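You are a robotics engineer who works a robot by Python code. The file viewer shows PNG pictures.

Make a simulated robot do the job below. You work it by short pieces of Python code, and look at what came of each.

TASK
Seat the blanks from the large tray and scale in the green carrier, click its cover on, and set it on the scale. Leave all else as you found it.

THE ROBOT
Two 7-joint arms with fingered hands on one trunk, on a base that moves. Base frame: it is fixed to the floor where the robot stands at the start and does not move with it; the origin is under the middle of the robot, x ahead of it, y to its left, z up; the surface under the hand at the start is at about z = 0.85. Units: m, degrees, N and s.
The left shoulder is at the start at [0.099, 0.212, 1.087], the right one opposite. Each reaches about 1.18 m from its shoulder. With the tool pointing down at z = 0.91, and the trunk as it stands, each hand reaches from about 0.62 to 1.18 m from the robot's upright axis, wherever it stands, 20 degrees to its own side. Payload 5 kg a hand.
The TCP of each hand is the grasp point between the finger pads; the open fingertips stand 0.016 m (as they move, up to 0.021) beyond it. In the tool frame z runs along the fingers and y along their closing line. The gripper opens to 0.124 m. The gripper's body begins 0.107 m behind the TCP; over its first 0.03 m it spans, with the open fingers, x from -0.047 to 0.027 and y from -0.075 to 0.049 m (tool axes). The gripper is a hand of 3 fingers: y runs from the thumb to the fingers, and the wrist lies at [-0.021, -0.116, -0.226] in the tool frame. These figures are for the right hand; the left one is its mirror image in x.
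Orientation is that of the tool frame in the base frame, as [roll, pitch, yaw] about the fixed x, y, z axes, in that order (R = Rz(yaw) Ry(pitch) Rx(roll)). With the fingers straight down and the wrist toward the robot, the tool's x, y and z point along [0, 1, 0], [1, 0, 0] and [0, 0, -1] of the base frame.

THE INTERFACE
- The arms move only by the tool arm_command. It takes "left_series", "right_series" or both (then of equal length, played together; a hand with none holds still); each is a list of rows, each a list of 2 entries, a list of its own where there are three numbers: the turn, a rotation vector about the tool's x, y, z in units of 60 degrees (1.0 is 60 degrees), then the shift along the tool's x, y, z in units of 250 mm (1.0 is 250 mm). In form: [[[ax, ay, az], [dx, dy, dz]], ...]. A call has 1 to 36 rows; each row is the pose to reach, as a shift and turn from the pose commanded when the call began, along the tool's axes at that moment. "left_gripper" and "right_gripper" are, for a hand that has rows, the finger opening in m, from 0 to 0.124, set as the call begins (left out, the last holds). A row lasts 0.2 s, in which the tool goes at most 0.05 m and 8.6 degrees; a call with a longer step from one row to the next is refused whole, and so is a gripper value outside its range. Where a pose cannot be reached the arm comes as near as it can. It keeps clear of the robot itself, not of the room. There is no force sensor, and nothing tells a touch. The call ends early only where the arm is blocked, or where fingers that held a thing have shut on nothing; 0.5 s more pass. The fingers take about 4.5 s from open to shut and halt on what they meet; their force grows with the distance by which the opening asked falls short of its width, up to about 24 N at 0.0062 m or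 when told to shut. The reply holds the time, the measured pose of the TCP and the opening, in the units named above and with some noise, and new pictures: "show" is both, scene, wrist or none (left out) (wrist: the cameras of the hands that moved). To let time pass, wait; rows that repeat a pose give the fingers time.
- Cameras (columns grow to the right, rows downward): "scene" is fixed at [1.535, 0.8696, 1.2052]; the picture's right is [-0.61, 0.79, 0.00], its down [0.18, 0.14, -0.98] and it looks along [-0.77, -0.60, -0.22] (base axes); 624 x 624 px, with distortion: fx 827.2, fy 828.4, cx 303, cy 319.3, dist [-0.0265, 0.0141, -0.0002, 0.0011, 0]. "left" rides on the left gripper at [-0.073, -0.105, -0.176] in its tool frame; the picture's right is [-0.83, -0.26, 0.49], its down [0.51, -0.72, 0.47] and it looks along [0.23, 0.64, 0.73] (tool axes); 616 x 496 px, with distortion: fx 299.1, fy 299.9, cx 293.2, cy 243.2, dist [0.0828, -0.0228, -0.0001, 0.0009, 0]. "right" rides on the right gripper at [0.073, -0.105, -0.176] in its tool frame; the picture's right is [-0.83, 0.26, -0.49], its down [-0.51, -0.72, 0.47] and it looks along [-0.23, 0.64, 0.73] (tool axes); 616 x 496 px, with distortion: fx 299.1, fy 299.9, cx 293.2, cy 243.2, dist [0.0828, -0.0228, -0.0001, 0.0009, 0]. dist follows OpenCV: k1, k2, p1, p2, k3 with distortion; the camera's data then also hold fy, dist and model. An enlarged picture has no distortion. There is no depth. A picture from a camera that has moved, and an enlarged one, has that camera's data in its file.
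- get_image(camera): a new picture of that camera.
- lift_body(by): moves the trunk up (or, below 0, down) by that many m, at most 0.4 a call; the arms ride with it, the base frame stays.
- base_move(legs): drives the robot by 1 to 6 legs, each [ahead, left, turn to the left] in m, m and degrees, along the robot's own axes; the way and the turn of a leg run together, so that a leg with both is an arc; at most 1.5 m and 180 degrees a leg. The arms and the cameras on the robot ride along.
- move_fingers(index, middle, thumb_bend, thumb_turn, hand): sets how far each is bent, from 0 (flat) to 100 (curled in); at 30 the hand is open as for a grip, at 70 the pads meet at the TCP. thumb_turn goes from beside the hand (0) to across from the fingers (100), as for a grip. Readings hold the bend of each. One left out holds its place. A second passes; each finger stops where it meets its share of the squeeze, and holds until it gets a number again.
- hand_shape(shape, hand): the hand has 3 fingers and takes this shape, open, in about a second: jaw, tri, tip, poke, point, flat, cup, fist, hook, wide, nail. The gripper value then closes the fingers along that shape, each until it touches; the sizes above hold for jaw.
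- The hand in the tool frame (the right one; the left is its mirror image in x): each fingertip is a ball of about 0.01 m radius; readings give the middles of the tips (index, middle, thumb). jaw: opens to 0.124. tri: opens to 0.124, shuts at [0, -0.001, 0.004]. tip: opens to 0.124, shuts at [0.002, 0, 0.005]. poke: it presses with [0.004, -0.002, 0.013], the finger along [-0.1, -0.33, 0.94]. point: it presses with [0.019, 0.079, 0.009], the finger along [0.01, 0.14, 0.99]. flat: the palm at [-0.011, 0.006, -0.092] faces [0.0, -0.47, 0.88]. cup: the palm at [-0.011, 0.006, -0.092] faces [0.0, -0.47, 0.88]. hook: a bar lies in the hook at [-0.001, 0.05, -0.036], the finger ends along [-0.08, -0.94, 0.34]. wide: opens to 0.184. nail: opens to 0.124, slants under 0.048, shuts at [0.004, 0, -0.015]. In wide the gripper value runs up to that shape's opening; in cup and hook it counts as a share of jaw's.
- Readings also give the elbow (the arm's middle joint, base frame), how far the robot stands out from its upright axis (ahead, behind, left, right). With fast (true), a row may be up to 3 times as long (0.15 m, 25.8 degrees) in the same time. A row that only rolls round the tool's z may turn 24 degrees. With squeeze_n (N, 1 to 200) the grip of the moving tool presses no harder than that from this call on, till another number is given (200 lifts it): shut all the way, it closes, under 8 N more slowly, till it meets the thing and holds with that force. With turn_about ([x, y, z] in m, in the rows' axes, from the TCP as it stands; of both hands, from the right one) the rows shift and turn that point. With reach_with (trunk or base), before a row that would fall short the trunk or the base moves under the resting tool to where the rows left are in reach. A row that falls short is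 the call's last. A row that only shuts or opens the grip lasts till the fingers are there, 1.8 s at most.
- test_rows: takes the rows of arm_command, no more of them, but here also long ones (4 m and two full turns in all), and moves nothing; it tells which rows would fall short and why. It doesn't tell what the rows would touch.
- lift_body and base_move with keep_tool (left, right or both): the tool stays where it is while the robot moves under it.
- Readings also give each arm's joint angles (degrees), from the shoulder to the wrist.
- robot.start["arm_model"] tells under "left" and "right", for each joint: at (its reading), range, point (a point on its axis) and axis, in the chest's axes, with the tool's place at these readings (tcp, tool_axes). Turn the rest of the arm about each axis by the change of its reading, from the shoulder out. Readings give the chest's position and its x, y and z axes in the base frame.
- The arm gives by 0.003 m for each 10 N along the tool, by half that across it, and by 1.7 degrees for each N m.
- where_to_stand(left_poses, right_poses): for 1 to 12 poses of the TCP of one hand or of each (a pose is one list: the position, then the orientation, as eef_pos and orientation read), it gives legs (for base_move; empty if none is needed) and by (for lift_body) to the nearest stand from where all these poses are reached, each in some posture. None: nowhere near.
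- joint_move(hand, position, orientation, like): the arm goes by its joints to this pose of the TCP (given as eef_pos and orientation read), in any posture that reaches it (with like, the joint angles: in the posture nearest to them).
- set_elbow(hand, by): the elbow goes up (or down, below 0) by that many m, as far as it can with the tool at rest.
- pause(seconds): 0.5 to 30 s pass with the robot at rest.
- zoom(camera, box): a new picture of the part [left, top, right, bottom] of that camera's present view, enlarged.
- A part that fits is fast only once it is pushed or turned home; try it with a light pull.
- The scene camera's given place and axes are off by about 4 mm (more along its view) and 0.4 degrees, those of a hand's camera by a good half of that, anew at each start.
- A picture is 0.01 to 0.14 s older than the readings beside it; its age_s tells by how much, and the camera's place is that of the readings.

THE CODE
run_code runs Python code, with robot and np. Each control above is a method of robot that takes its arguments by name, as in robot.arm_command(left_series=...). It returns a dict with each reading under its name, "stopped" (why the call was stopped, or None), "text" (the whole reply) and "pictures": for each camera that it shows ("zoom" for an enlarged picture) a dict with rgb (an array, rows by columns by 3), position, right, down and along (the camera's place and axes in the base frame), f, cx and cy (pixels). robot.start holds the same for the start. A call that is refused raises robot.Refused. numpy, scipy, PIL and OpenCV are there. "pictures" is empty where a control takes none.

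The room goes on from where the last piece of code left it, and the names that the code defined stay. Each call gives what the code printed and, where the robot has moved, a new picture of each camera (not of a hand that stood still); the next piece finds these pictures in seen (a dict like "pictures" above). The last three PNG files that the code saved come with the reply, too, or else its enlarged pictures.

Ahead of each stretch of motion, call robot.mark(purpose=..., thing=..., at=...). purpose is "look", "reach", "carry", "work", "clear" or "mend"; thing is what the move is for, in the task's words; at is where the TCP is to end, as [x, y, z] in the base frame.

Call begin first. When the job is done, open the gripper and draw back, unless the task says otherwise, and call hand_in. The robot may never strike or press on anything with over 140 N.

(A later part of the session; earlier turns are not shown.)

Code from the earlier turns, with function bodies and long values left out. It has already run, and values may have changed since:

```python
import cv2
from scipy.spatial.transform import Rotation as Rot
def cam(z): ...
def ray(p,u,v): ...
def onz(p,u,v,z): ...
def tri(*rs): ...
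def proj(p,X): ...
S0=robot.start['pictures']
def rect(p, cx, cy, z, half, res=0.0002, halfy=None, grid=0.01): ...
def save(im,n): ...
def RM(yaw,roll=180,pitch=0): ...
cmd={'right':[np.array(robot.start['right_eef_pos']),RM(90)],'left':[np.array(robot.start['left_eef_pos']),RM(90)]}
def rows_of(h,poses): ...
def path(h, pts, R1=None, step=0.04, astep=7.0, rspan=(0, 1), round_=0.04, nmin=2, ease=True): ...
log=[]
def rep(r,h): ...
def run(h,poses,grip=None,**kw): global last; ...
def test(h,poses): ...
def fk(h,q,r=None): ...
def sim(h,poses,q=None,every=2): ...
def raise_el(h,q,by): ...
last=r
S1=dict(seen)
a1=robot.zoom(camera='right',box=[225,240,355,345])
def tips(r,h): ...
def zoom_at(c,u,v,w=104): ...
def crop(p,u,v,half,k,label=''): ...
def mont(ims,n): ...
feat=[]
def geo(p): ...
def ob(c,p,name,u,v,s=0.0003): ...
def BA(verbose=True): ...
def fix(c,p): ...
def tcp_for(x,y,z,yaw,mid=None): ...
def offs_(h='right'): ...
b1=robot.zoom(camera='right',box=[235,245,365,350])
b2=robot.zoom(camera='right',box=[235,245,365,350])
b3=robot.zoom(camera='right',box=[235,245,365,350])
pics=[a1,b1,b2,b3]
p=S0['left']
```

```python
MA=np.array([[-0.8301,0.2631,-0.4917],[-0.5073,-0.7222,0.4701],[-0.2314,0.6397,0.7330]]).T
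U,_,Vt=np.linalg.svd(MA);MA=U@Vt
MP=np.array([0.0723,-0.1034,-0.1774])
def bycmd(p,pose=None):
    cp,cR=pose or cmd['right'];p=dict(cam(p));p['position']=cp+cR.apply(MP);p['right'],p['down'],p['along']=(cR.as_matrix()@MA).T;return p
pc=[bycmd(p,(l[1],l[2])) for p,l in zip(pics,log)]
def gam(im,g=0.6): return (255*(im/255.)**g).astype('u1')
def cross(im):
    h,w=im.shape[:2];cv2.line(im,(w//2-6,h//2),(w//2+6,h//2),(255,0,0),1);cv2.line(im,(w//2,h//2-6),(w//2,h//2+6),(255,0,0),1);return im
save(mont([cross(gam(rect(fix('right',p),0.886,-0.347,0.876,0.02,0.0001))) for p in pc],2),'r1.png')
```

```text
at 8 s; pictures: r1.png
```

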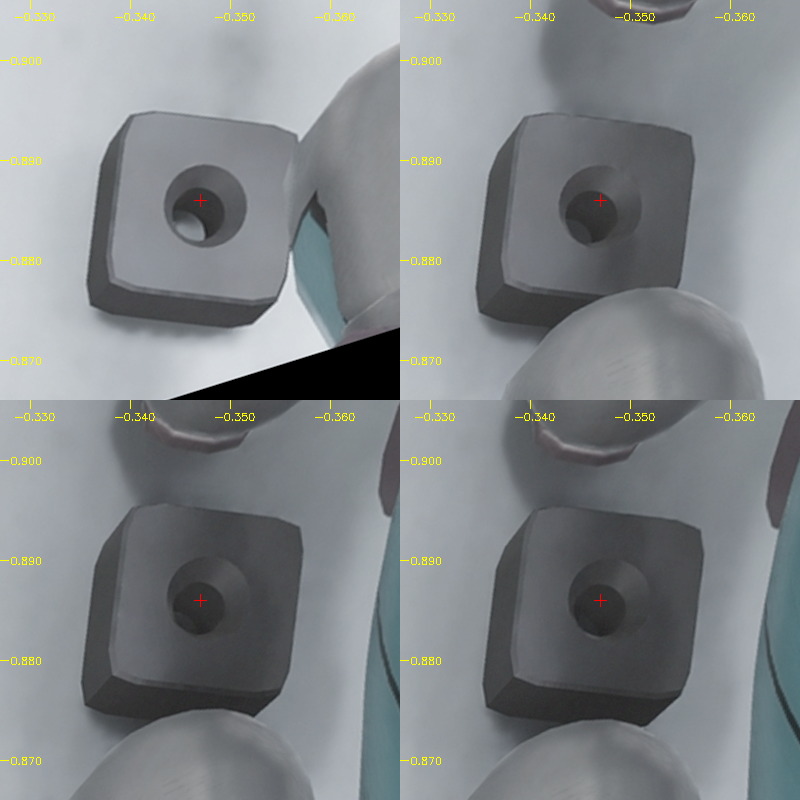

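```python
p=cmd['right'][0]
r=run('right',[(p+[0,-0.0006,-0.0015],RM(81))])
def hz(box=[235,245,365,350]): return fix('right',bycmd(robot.zoom(camera='right',box=box)))
b4=hz()
save(mont([cross(gam(rect(p,0.886,-0.347,0.876,0.03,0.0001))) for p in (fix('right',pc[3]),b4)],2),'r1.png')
print(cmd['right'][0]+cmd['right'][1].apply(last['right_fingertips']))
```

```text
t 8.6 stopped None | pos [0.8862, -0.3499, 0.8625] cmd [ 0.8853 -0.3495  0.8615] ori [-179.8, 0.1, 81.0] w 0.0309
  tips [[0.0046, 0.0252, -0.015], [-0.0132, -0.004, -0.0564], [0.0024, -0.0259, -0.0167]] bend [71.0, 93.0, 50.0, 100.0] 
  q [117.1, 55.7, -77.4, 93.1, -121.9, 69.9, -130.8] elbow [0.3947, -0.5877, 1.0454] chest [0.0822, 0.001, 1.0986] base [-0.0018, 0.0024, -0.0]
[[ 0.9109 -0.3489  0.8765]
 [ 0.8793 -0.3619  0.9179]
 [ 0.8601 -0.3431  0.8782]]
at 9 s; pictures: scene, r1.png
```

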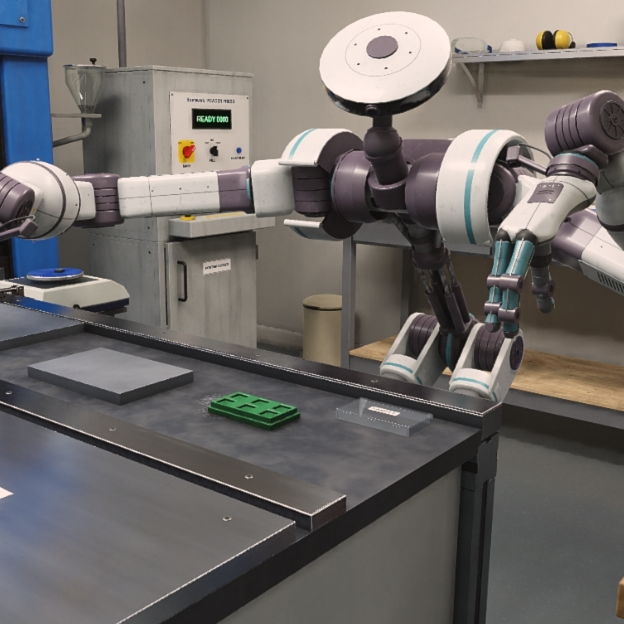

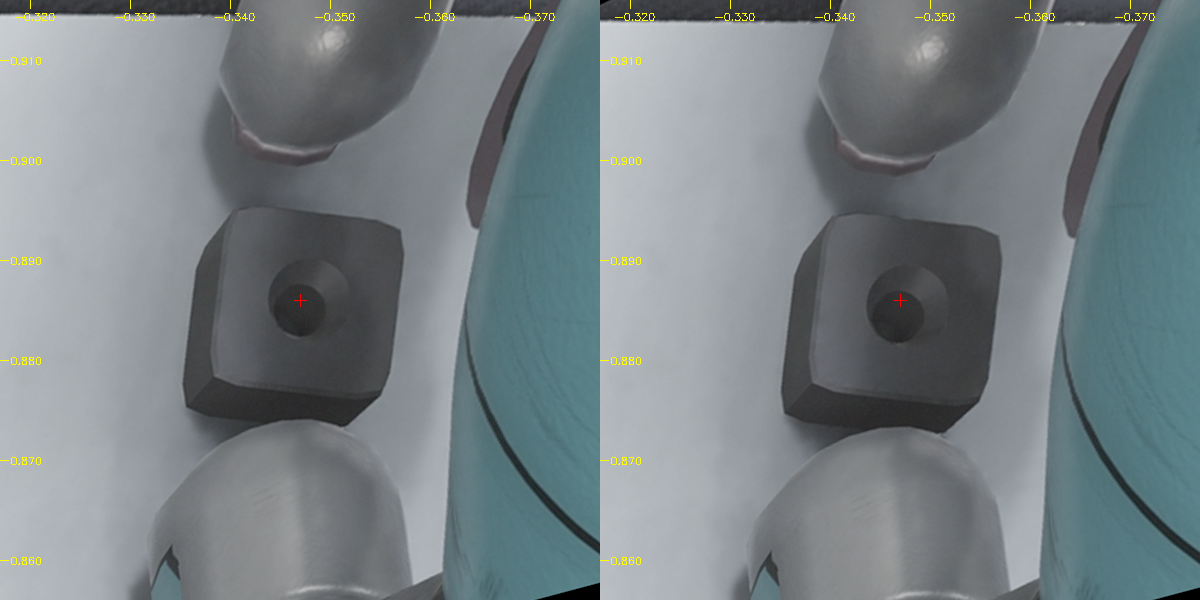

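```python
r=run('right',[tuple(cmd['right'])],grip=0.0,squeeze_n=5)
b5=hz()
save(mont([cross(gam(rect(p,0.886,-0.347,0.876,0.03,0.0001))) for p in (b4,b5)],2),'r1.png')
```

```text
t 10.3 stopped None | pos [0.8861, -0.3498, 0.8624] cmd [ 0.8853 -0.3495  0.8615] ori [-179.8, 0.1, 81.0] w 0.0126
  tips [[0.0055, 0.0134, -0.0151], [-0.0128, -0.0041, -0.0627], [0.0027, -0.019, -0.0171]] bend [74.0, 96.0, 50.0, 100.0] 
  q [117.1, 55.7, -77.4, 93.1, -121.9, 69.9, -130.8] elbow [0.3947, -0.5877, 1.0454] chest [0.0821, 0.0011, 1.0986] base [-0.0018, 0.0024, -0.0]
at 10 s; pictures: scene, right, r1.png
```

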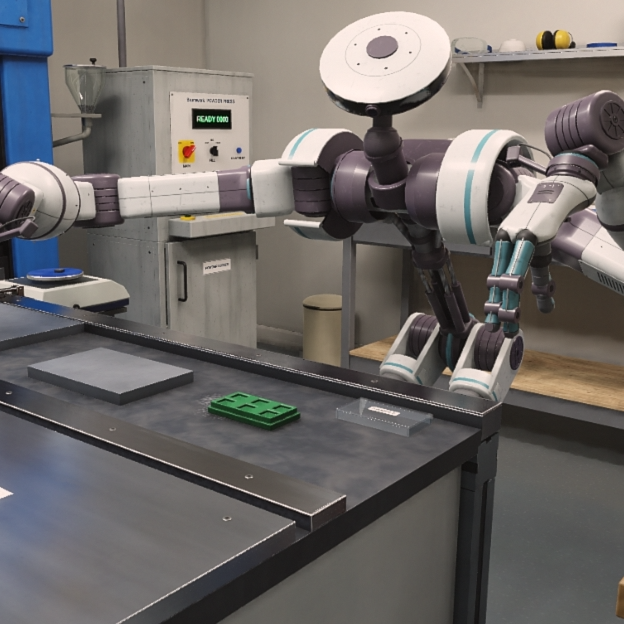

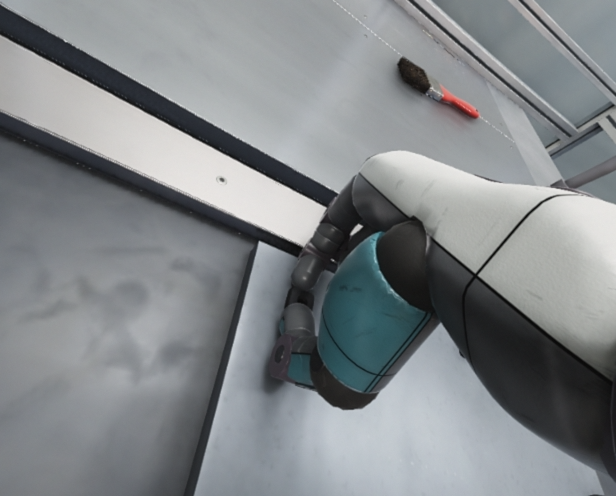

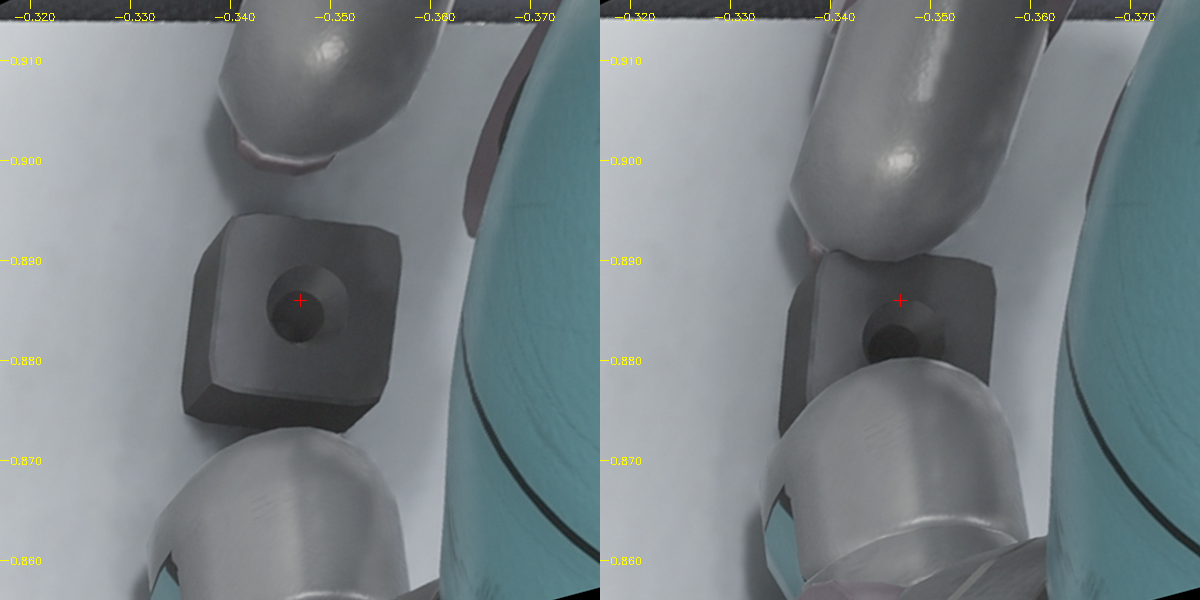

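```python
robot.mark(purpose='carry',thing='blank to the green carrier',at=[0.803,0.246,0.862])
G1=(cmd['right'][0].copy(),cmd['right'][1])
p=cmd['right'][0]
r=run('right',[(p+[0,0,dz],RM(81)) for dz in (0.004,0.012,0.02)])
b6=hz()
save(mont([cross(gam(rect(p,0.886,-0.347,z,0.03,0.0001))) for p,z in ((b5,0.876),(b6,0.895))],2),'r1.png')
```

```text
t 11.3 stopped None | pos [0.885, -0.3509, 0.8812] cmd [ 0.8853 -0.3495  0.8815] ori [-179.8, 0.1, 81.0] w 0.0119
  tips [[0.004, 0.0141, -0.0134], [-0.0126, -0.0036, -0.0679], [0.0027, -0.019, -0.0171]] bend [74.0, 99.0, 50.0, 100.0] 
  q [118.4, 55.7, -76.7, 93.2, -120.9, 71.5, -131.5] elbow [0.3949, -0.5847, 1.0578] chest [0.0822, 0.001, 1.0986] base [-0.0018, 0.0024, -0.0]
at 11 s; pictures: scene, right, r1.png
```

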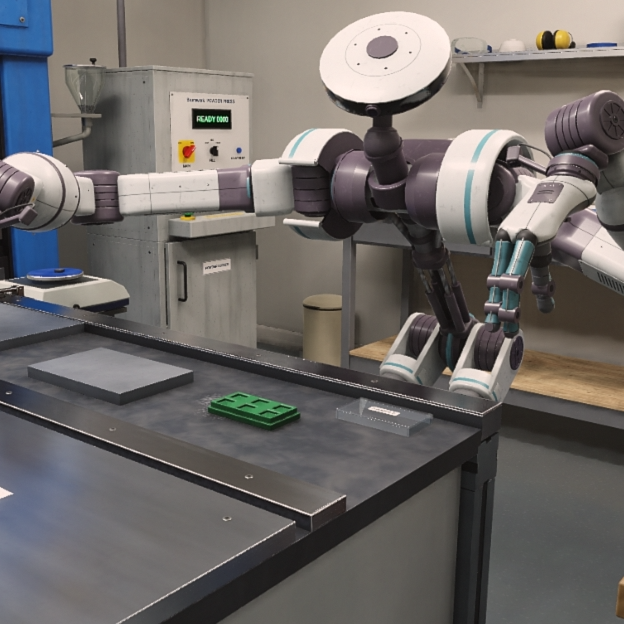

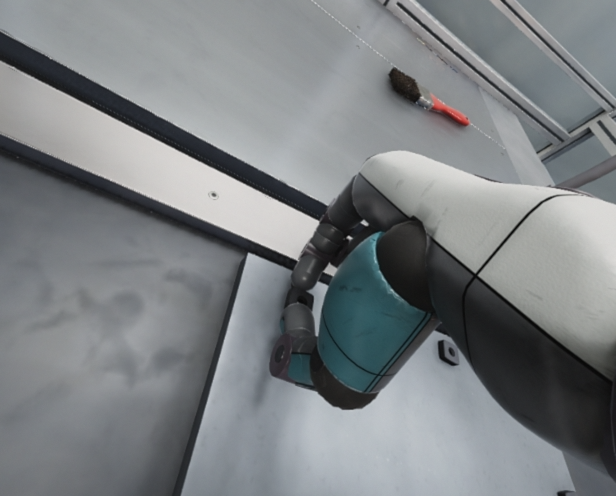

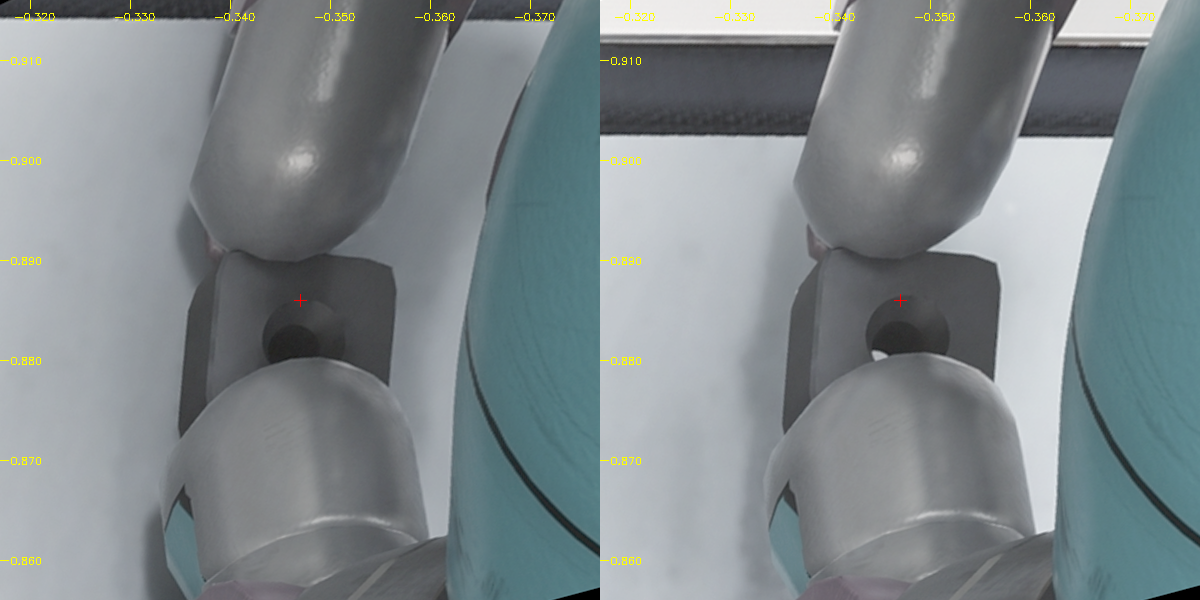

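```python
F=fix('right',bycmd(seen['right']))
print(onz(F,566,493,0.876))
save(rect(F,0.8,-0.5,0.872,0.2,0.0006,0.3,grid=0.05),'r1.png')
e=hz([510,413,613,496]);save(e['rgb'],'r2.png')
for yaw in (0,-5,175):
    test('right',[((0.85,-0.1,0.93),RM((81+yaw)/2)),((0.8,0.17,0.9),RM(yaw)),((0.8,0.17,0.86),RM(yaw)),((0.8,0.25,0.86),RM(yaw))])
```

```text
[ 0.8147 -0.6269  0.876 ]
every row is in reach
right fingertips at the last pose, as now bent (base frame): [[0.806, 0.235, 0.874], [0.788, 0.253, 0.928], [0.804, 0.268, 0.877]]
every row is in reach
right fingertips at the last pose, as now bent (base frame): [[0.805, 0.235, 0.874], [0.788, 0.254, 0.928], [0.805, 0.268, 0.877]]
right hand would fall short: row 2, 3, 4 (row 2: joint 7 at its end (1 is at the shoulder); short by 0.215 m and 36.0 degrees; another posture of the arm reaches the last pose; with reach_with the robot looks for a place from which the rows are in reach)
right fingertips at the last pose, as now bent (base frame): [[0.797, 0.263, 0.874], [0.813, 0.244, 0.928], [0.796, 0.23, 0.877]]
at 11 s; pictures: scene, r1.png, r2.png
```

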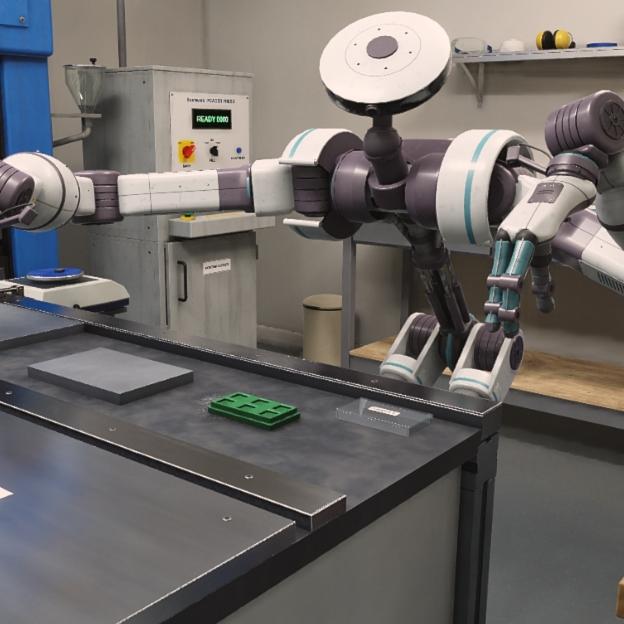

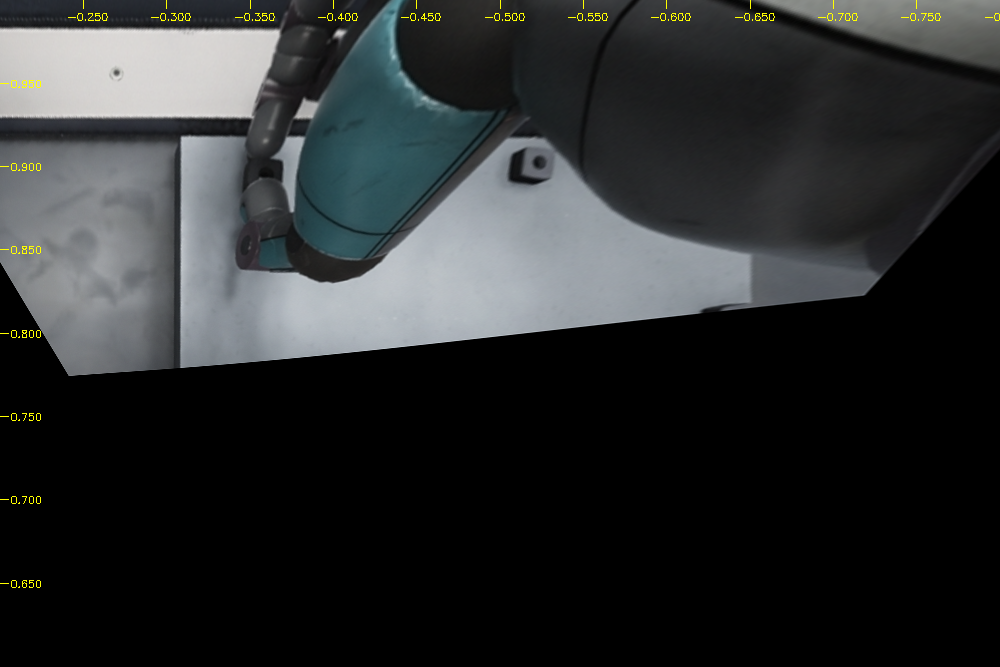

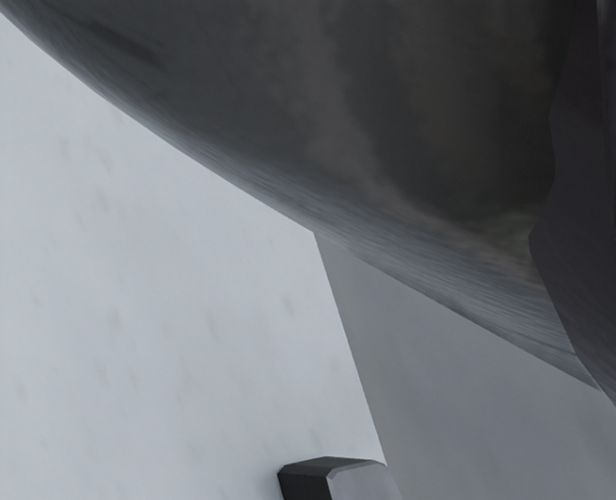

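```python
BT=cmd['right'][1].inv().apply(np.array([0.8824,-0.3477,0.895])-cmd['right'][0]);print(BT)
CC=np.array([0.7884,0.2131]);
def pocket(i,j): return CC+np.array([i*0.01275,j*0.036])
yaw=-5.7
px,py=pocket(1,1)
tgt=np.array([px,py,0.8674+0.007+0.012])-RM(yaw).apply(BT)
p=cmd['right'][0]
ps=path('right',[p+[-0.005,0.02,0.035],tgt+[0,-0.02,0.035],tgt],RM(yaw),step=0.032,rspan=(0.03,0.95),round_=0.05)
print(len(ps));sim('right',ps,every=6)
```

```text
[ 0.0013 -0.0032 -0.0135]
23
[ 0.8846 -0.3465  0.8868] elbow [ 0.3961 -0.5857  1.0568] q [ 119.   56.  -77.   94. -121.   72. -131.]
[ 0.8599 -0.189   0.9143] elbow [ 0.486  -0.4927  1.0691] q [ 122.   40.  -79.   98. -129.   97.  -96.]
[ 0.8333 -0.006   0.9115] elbow [ 0.5672 -0.3092  1.0611] q [ 122.   16.  -78.   86. -128.  121.  -63.]
[0.8067 0.1769 0.9087] elbow [ 0.5605 -0.0851  1.0586] q [ 121.  -11.  -74.   55. -126.  132.  -38.]
[0.7995 0.2461 0.8729] elbow [0.5224 0.0122 1.0607] q [ 121.  -24.  -75.   35. -127.  128.  -35.]
at 11 s; pictures: none, as the robot has not moved
```

```python
yaw=84.3
tgt=np.array([px,py,0.8674+0.007+0.010])-RM(yaw).apply(BT)
ps=path('right',[p+[-0.005,0.03,0.03],tgt+[0,-0.03,0.035],tgt],RM(yaw),step=0.036,rspan=(0.03,0.95),round_=0.05)
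r=run('right',ps)
h1=hz([215,225,405,378]);H1=(cmd['right'][0].copy(),cmd['right'][1],last)
X=np.array([px,py,0.875])
s1=zoom_at('scene',*proj(S1['scene'],X)[0]);l1=zoom_at('left',*proj(S0['left'],X)[0])
save(cv2.resize(gam(h1['rgb'],.8),None,fx=1.6,fy=1.6,interpolation=cv2.INTER_CUBIC),'r1.png')
save(cv2.resize(gam(s1['rgb'],.7),None,fx=1.6,fy=1.6,interpolation=cv2.INTER_CUBIC),'r2.png')
save(cv2.resize(gam(l1['rgb'],.7),None,fx=1.6,fy=1.6,interpolation=cv2.INTER_CUBIC),'r3.png')
```

```text
t 15.9 stopped None | pos [0.8053, 0.2474, 0.8702] cmd [0.8042 0.2475 0.8709] ori [179.9, -0.2, 84.2] w 0.0119
  tips [[0.004, 0.0141, -0.0134], [-0.0126, -0.0036, -0.0679], [0.0027, -0.019, -0.0171]] bend [74.0, 99.0, 50.0, 100.0] 
  q [122.6, 1.8, -84.4, 82.4, -131.3, 91.5, -95.9] elbow [0.5771, -0.1905, 1.0619] chest [0.0826, -0.0004, 1.098] base [-0.0018, 0.0024, -0.0]
at 16 s; pictures: scene, right, r1.png, r2.png, r3.png
```

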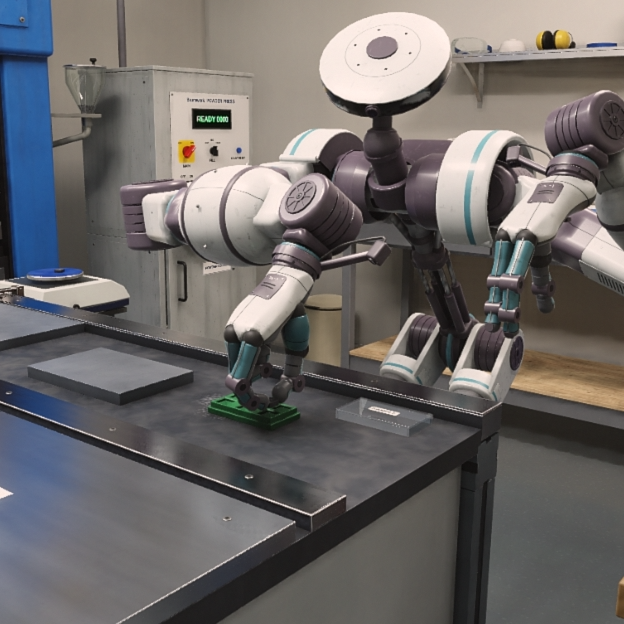

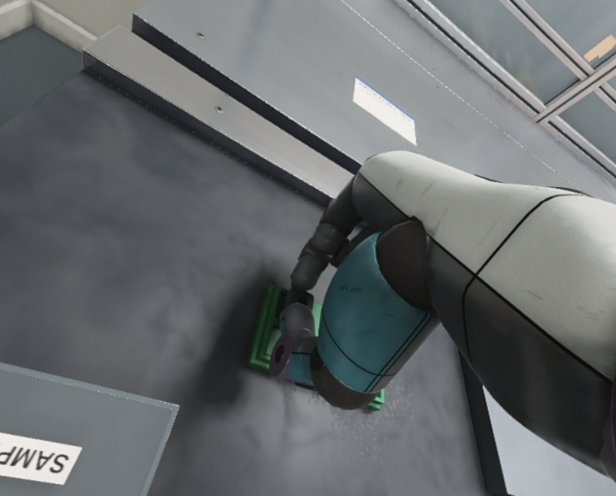

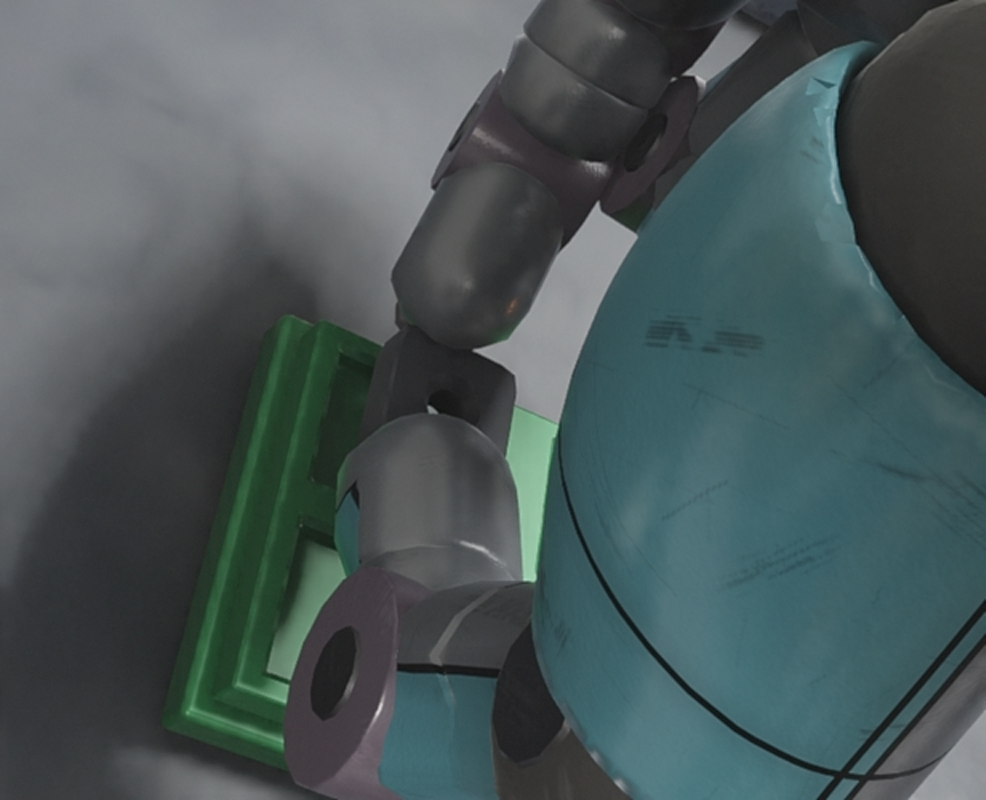

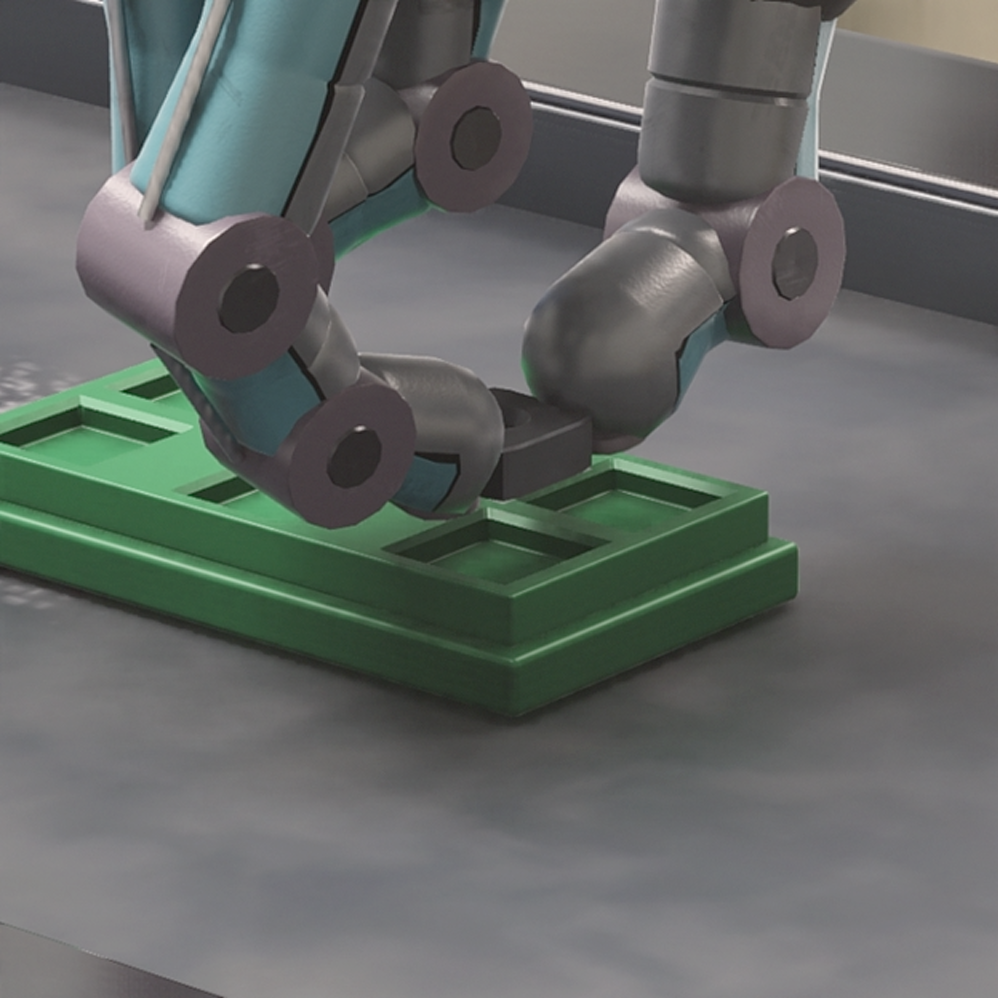

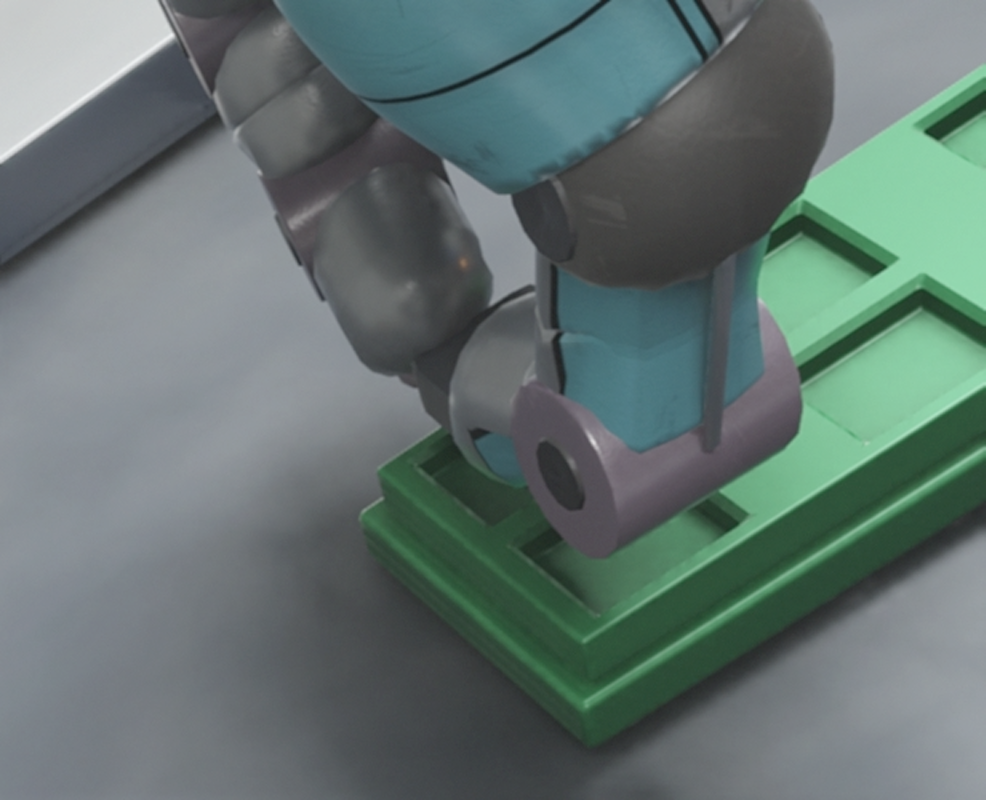

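```python
def box_edges(c,sx,sy,z0,z1,yaw=0,R=None):
    R=R or Rot.from_euler('z',yaw,degrees=True)
    q=[(sx/2,sy/2),(sx/2,-sy/2),(-sx/2,-sy/2),(-sx/2,sy/2)];E=[]
    for i in range(4):
        a,b=q[i],q[(i+1)%4]
        E+=[[(*a,z1),(*b,z1)]]
        if z0!=z1: E+=[[(*a,z0),(*b,z0)],[(*a,z0),(*a,z1)]]
    return [np.array(c)+R.apply(e) for e in E]
def blank_edges(c,yaw=0,rx=0,ry=0):  # c = centre of the top face
    R=Rot.from_euler('xyz',[rx,ry,yaw],degrees=True);E=box_edges(c,.018,.018,-.007,0,R=R)
    t=np.linspace(0,2*np.pi,25);C=np.array(c)+R.apply(np.stack([.0041*np.cos(t),.0041*np.sin(t),0*t],1))
    return E+[C[i:i+2] for i in range(24)]
def carrier_edges(c,yaw=0):
    R=Rot.from_euler('z',yaw,degrees=True)
    E=box_edges(c,.0517,.0995,0,0,yaw)+box_edges(c,.0575,.1055,-.016,-.007,yaw)
    for i in(-1,1):
        for j in(-1,0,1): E+=box_edges(np.array(c)+R.apply([i*.01275,j*.036,0]),.0212,.0212,0,0,yaw)
    return E
def view(p,X,half,groups=(),n=700,g=.65):
    p=cam(p);uv=proj(p,X)[0];hp=half/((np.array(X)-p['position'])@p['along'])*p['f'];k=n/(2*hp)
    M=np.array([[1/k,0,uv[0]-hp],[0,1/k,uv[1]-hp]])
    im=cv2.warpAffine(gam(np.ascontiguousarray(p['rgb']),g),M,(n,n),flags=cv2.INTER_CUBIC|cv2.WARP_INVERSE_MAP)
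    q=dict(p);q['rgb']=im.copy();q['f']=p['f']*k;q['cx']=(p['cx']-uv[0]+hp)*k;q['cy']=(p['cy']-uv[1]+hp)*k
    if 'fy' in q: q['fy']=p['fy']*k
    for E,col in groups:
        for e in E:
            a,b=(proj(q,e)*16).round().astype(int);cv2.line(im,tuple(map(int,a)),tuple(map(int,b)),col,1,cv2.LINE_AA,4)
    q['im']=im;return q
C0=np.array([0.7884,0.2131,0.8674]);Bc=cmd['right'][0]+cmd['right'][1].apply(BT)
G=[(carrier_edges(C0),(255,255,0)),(blank_edges(Bc),(255,0,0))]
X=np.array([px-0.005,py,0.875])
V=[view(p,X,0.035,G,900) for p in (h1,fix('scene',s1),fix('left',l1))]
for i,v in enumerate(V): save(v['im'],'r%d.png'%(i+1))
```

```text
at 16 s; pictures: r1.png, r2.png, r3.png
```

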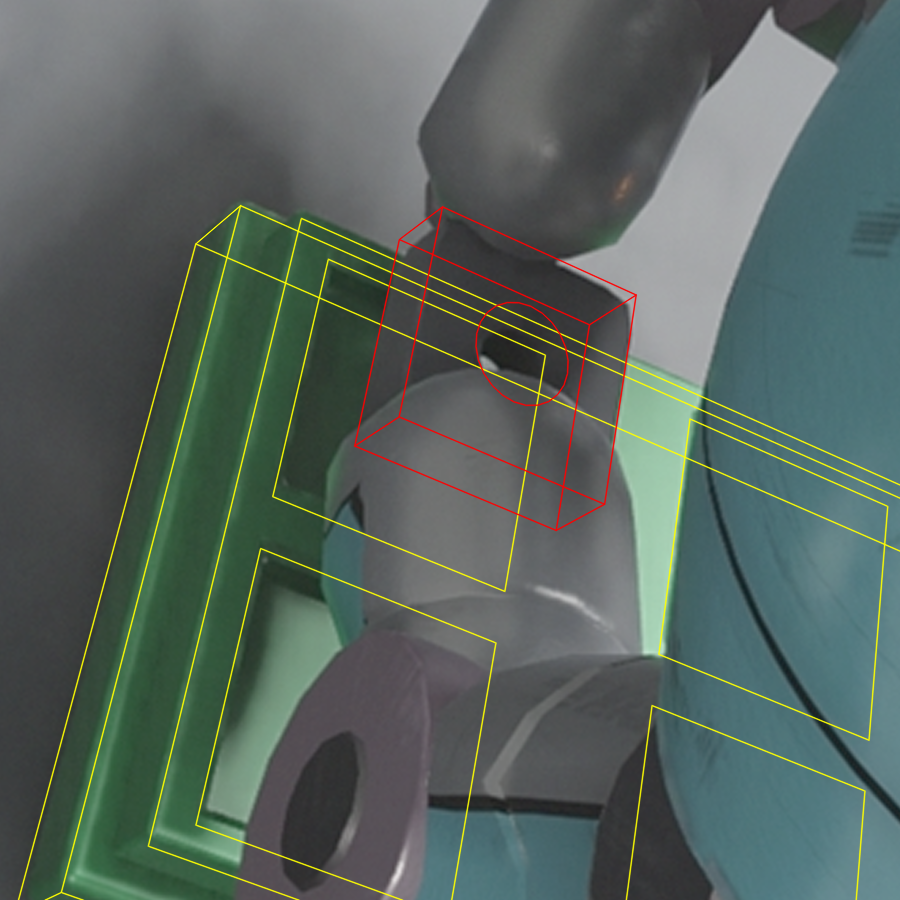

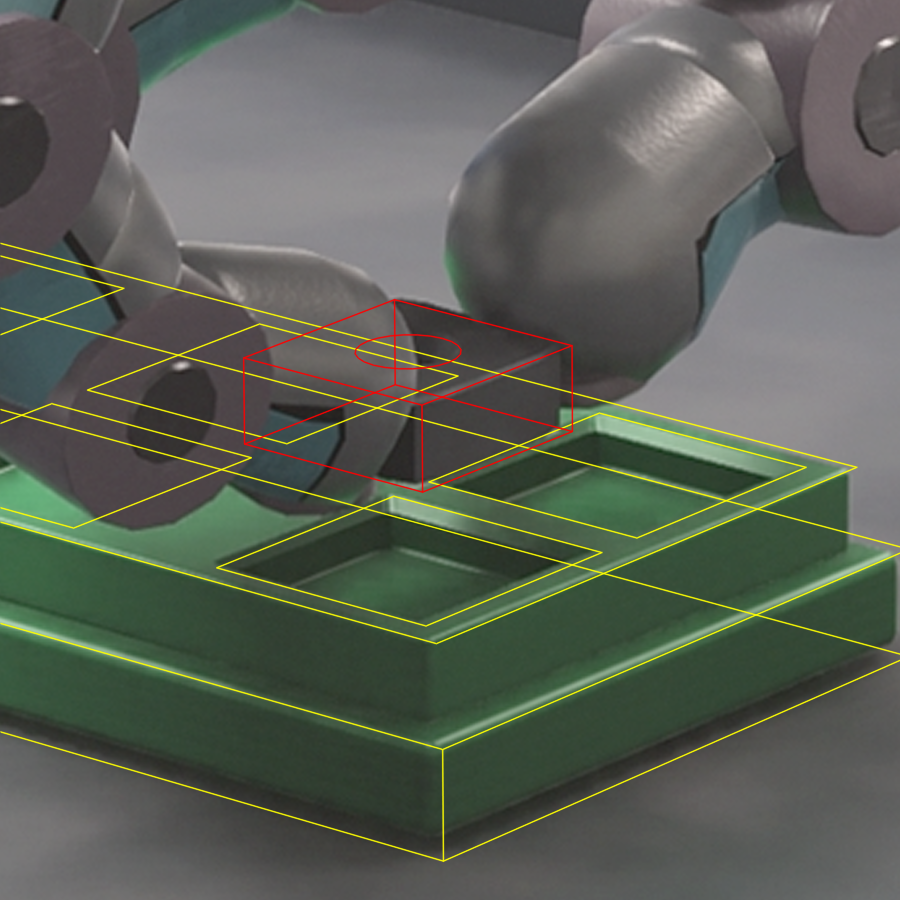

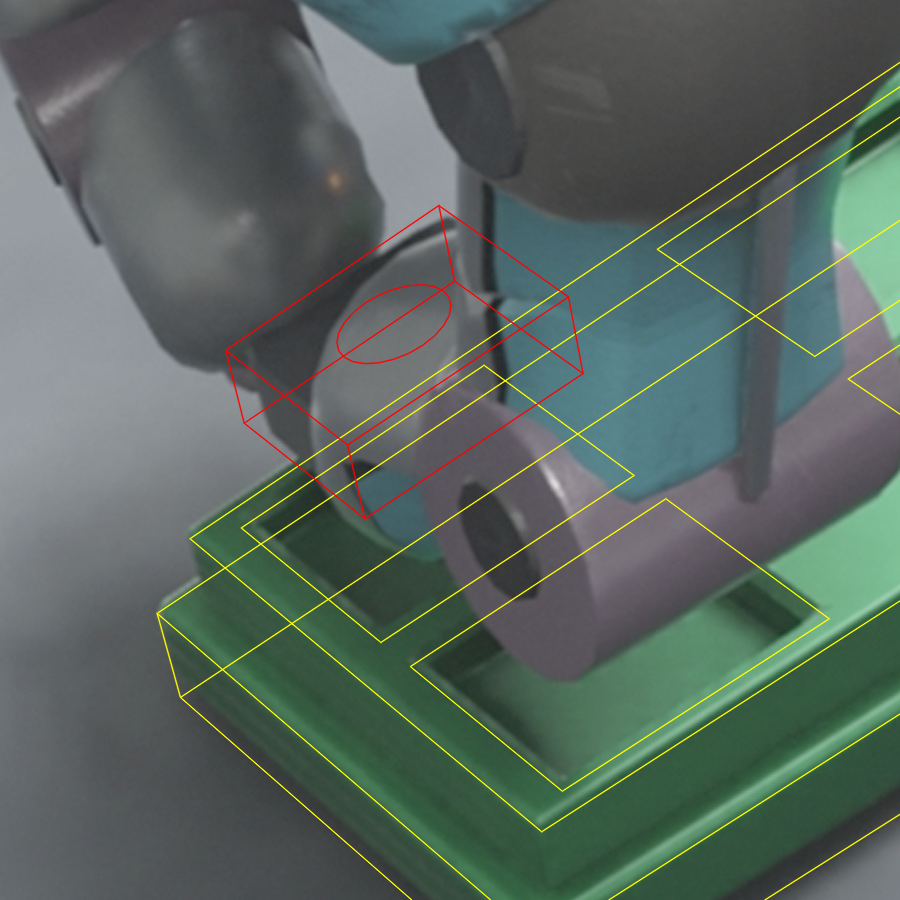

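```python
p=cmd['right'][0];R=cmd['right'][1]
r=run('right',[(p+[0.0006,-0.0001,-0.004],R),(p+[0.0006,-0.0001,-0.0075],R),(p+[0.0006,-0.0001,-0.0092],R)])
LP=np.mean([S0['left']['position'],l1['position'],feat[5][1]['position']],axis=0)
def lz(X):
    l=zoom_at('left',*proj(S0['left'],X)[0]);l=dict(l)
    for k in('position','right','down','along'): l[k]=S0['left'][k]
    return fix('left',l)
def sz(X,w=104): return fix('scene',zoom_at('scene',*proj(S1['scene'],X)[0],w))
def three(X,G,half=0.03,n=800):
    V=[view(p,X,half,G,n) for p in (hz([225,240,375,361]),sz(X),lz(X))]
    for i,v in enumerate(V): save(v['im'],'r%d.png'%(i+1))
    return V
Bc=cmd['right'][0]+cmd['right'][1].apply(BT)
C0=np.array([0.7890,0.2129,0.8674])
V=three(np.array([px-0.003,py,0.87]),[(carrier_edges(C0)[:4]+carrier_edges(C0)[16:],(255,255,0)),(blank_edges(Bc),(255,0,0))])
```

```text
t 16.9 stopped None | pos [0.8053, 0.2465, 0.8609] cmd [0.8048 0.2474 0.8617] ori [179.9, -0.2, 84.2] w 0.0118
  tips [[0.0061, 0.0136, -0.0142], [-0.0126, -0.0036, -0.0679], [0.0027, -0.019, -0.0171]] bend [74.0, 99.0, 50.0, 100.0] 
  q [122.1, 2.0, -84.8, 82.4, -131.7, 91.0, -95.7] elbow [0.5777, -0.1898, 1.0565] chest [0.0826, -0.0004, 1.098] base [-0.0018, 0.0024, -0.0]
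at 17 s; pictures: scene, right, r1.png, r2.png, r3.png
```

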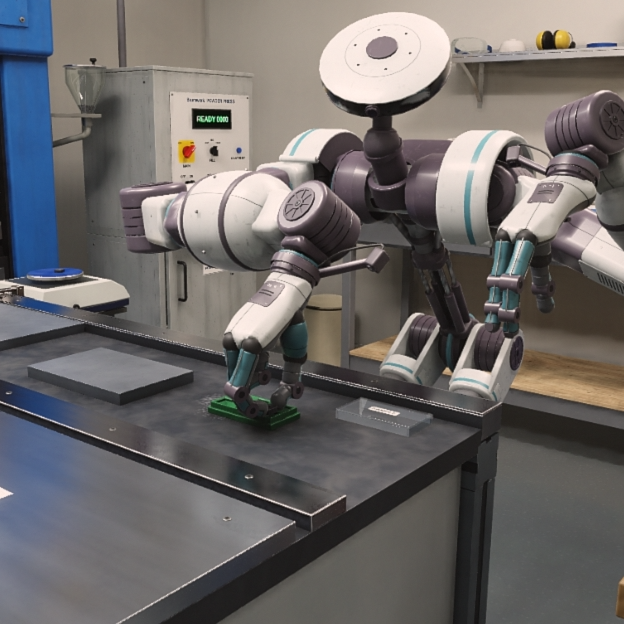

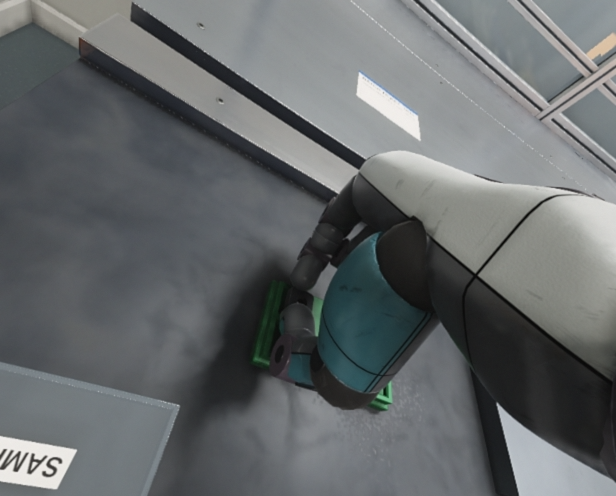

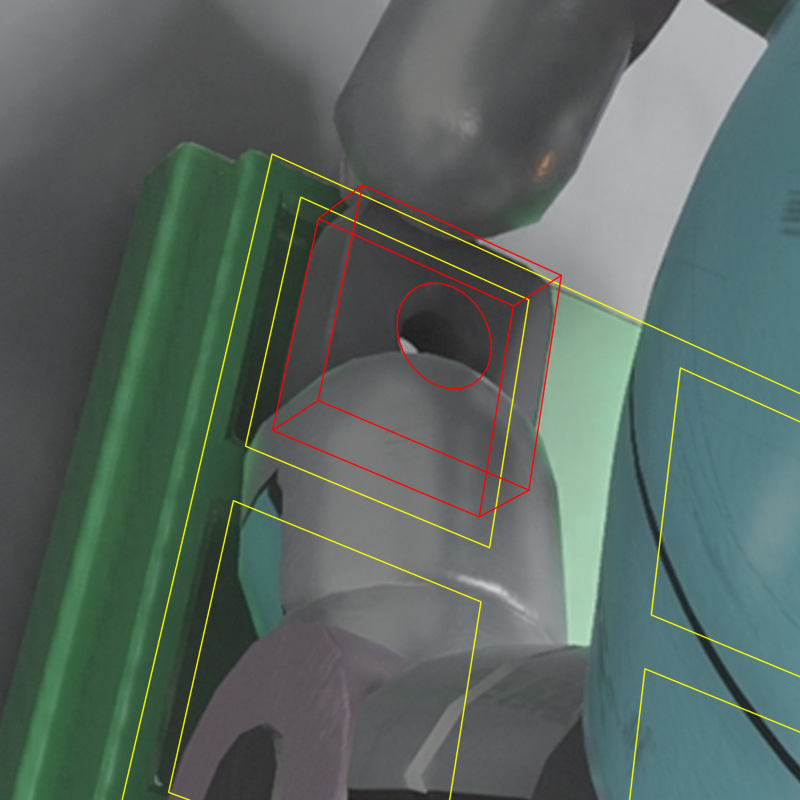

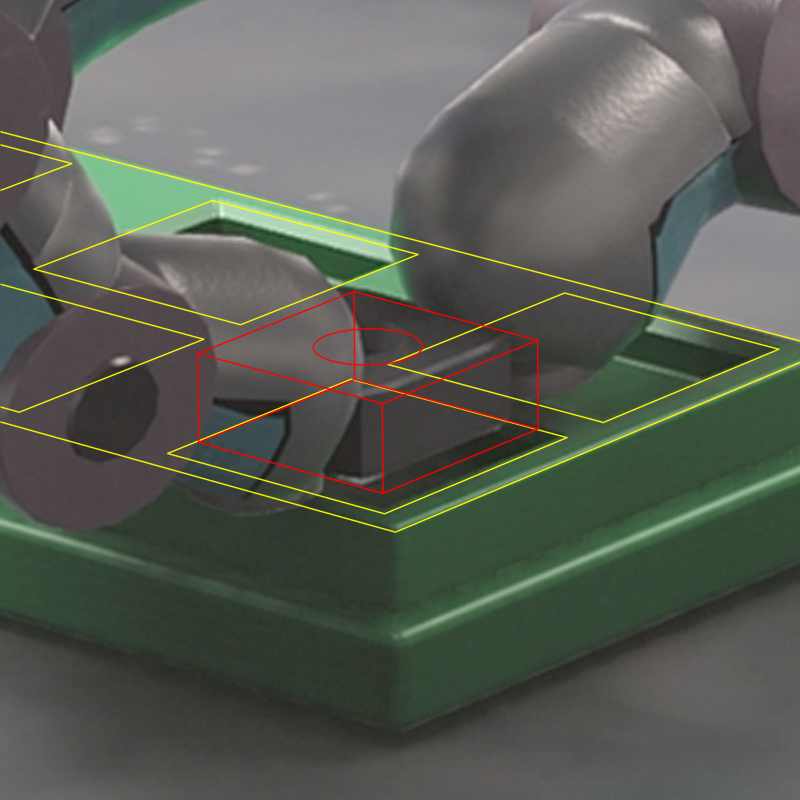

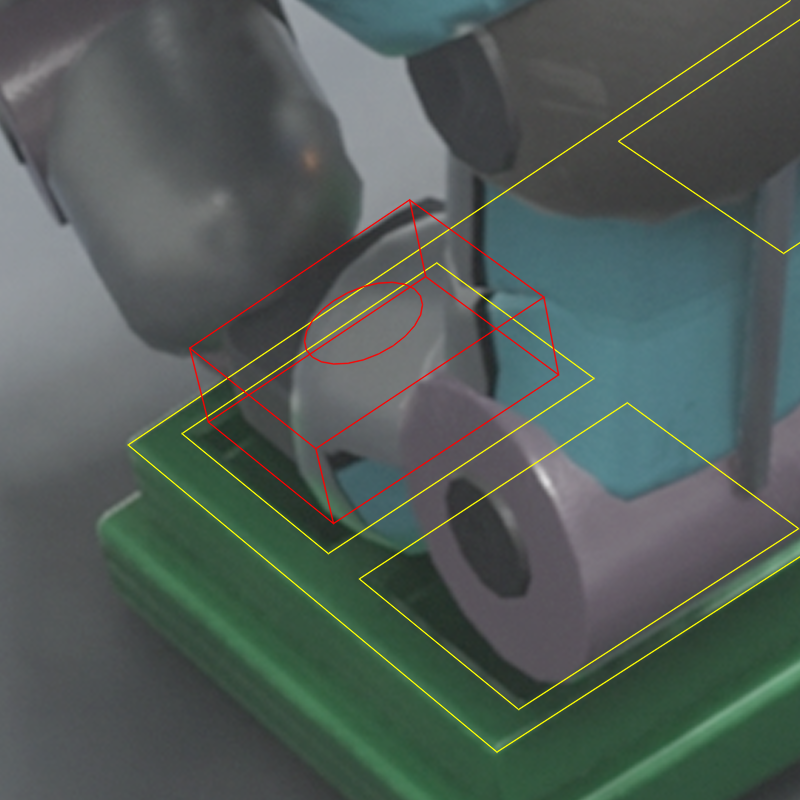

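```python
p=cmd['right'][0];R=cmd['right'][1]
r=run('right',[(p+[0.0,0.0011,0.0001],R)])
Bc=np.array([*(C0[:2]+[0.01275,0.036]),0.8752])
V=three(np.array([px-0.003,py,0.87]),[(carrier_edges(C0)[:4]+carrier_edges(C0)[16:],(255,255,0)),(blank_edges(Bc),(255,0,0))])
```

```text
t 17.5 stopped None | pos [0.8059, 0.2458, 0.8616] cmd [0.8048 0.2485 0.8618] ori [179.9, -0.2, 84.2] w 0.0118
  tips [[0.0061, 0.0136, -0.0142], [-0.0126, -0.0036, -0.0679], [0.0027, -0.019, -0.0171]] bend [74.0, 99.0, 50.0, 100.0] 
  q [122.1, 1.8, -84.9, 82.2, -131.7, 90.9, -95.7] elbow [0.5779, -0.1879, 1.0556] chest [0.0826, -0.0003, 1.098] base [-0.0018, 0.0024, -0.0]
at 17 s; pictures: scene, r1.png, r2.png, r3.png
```

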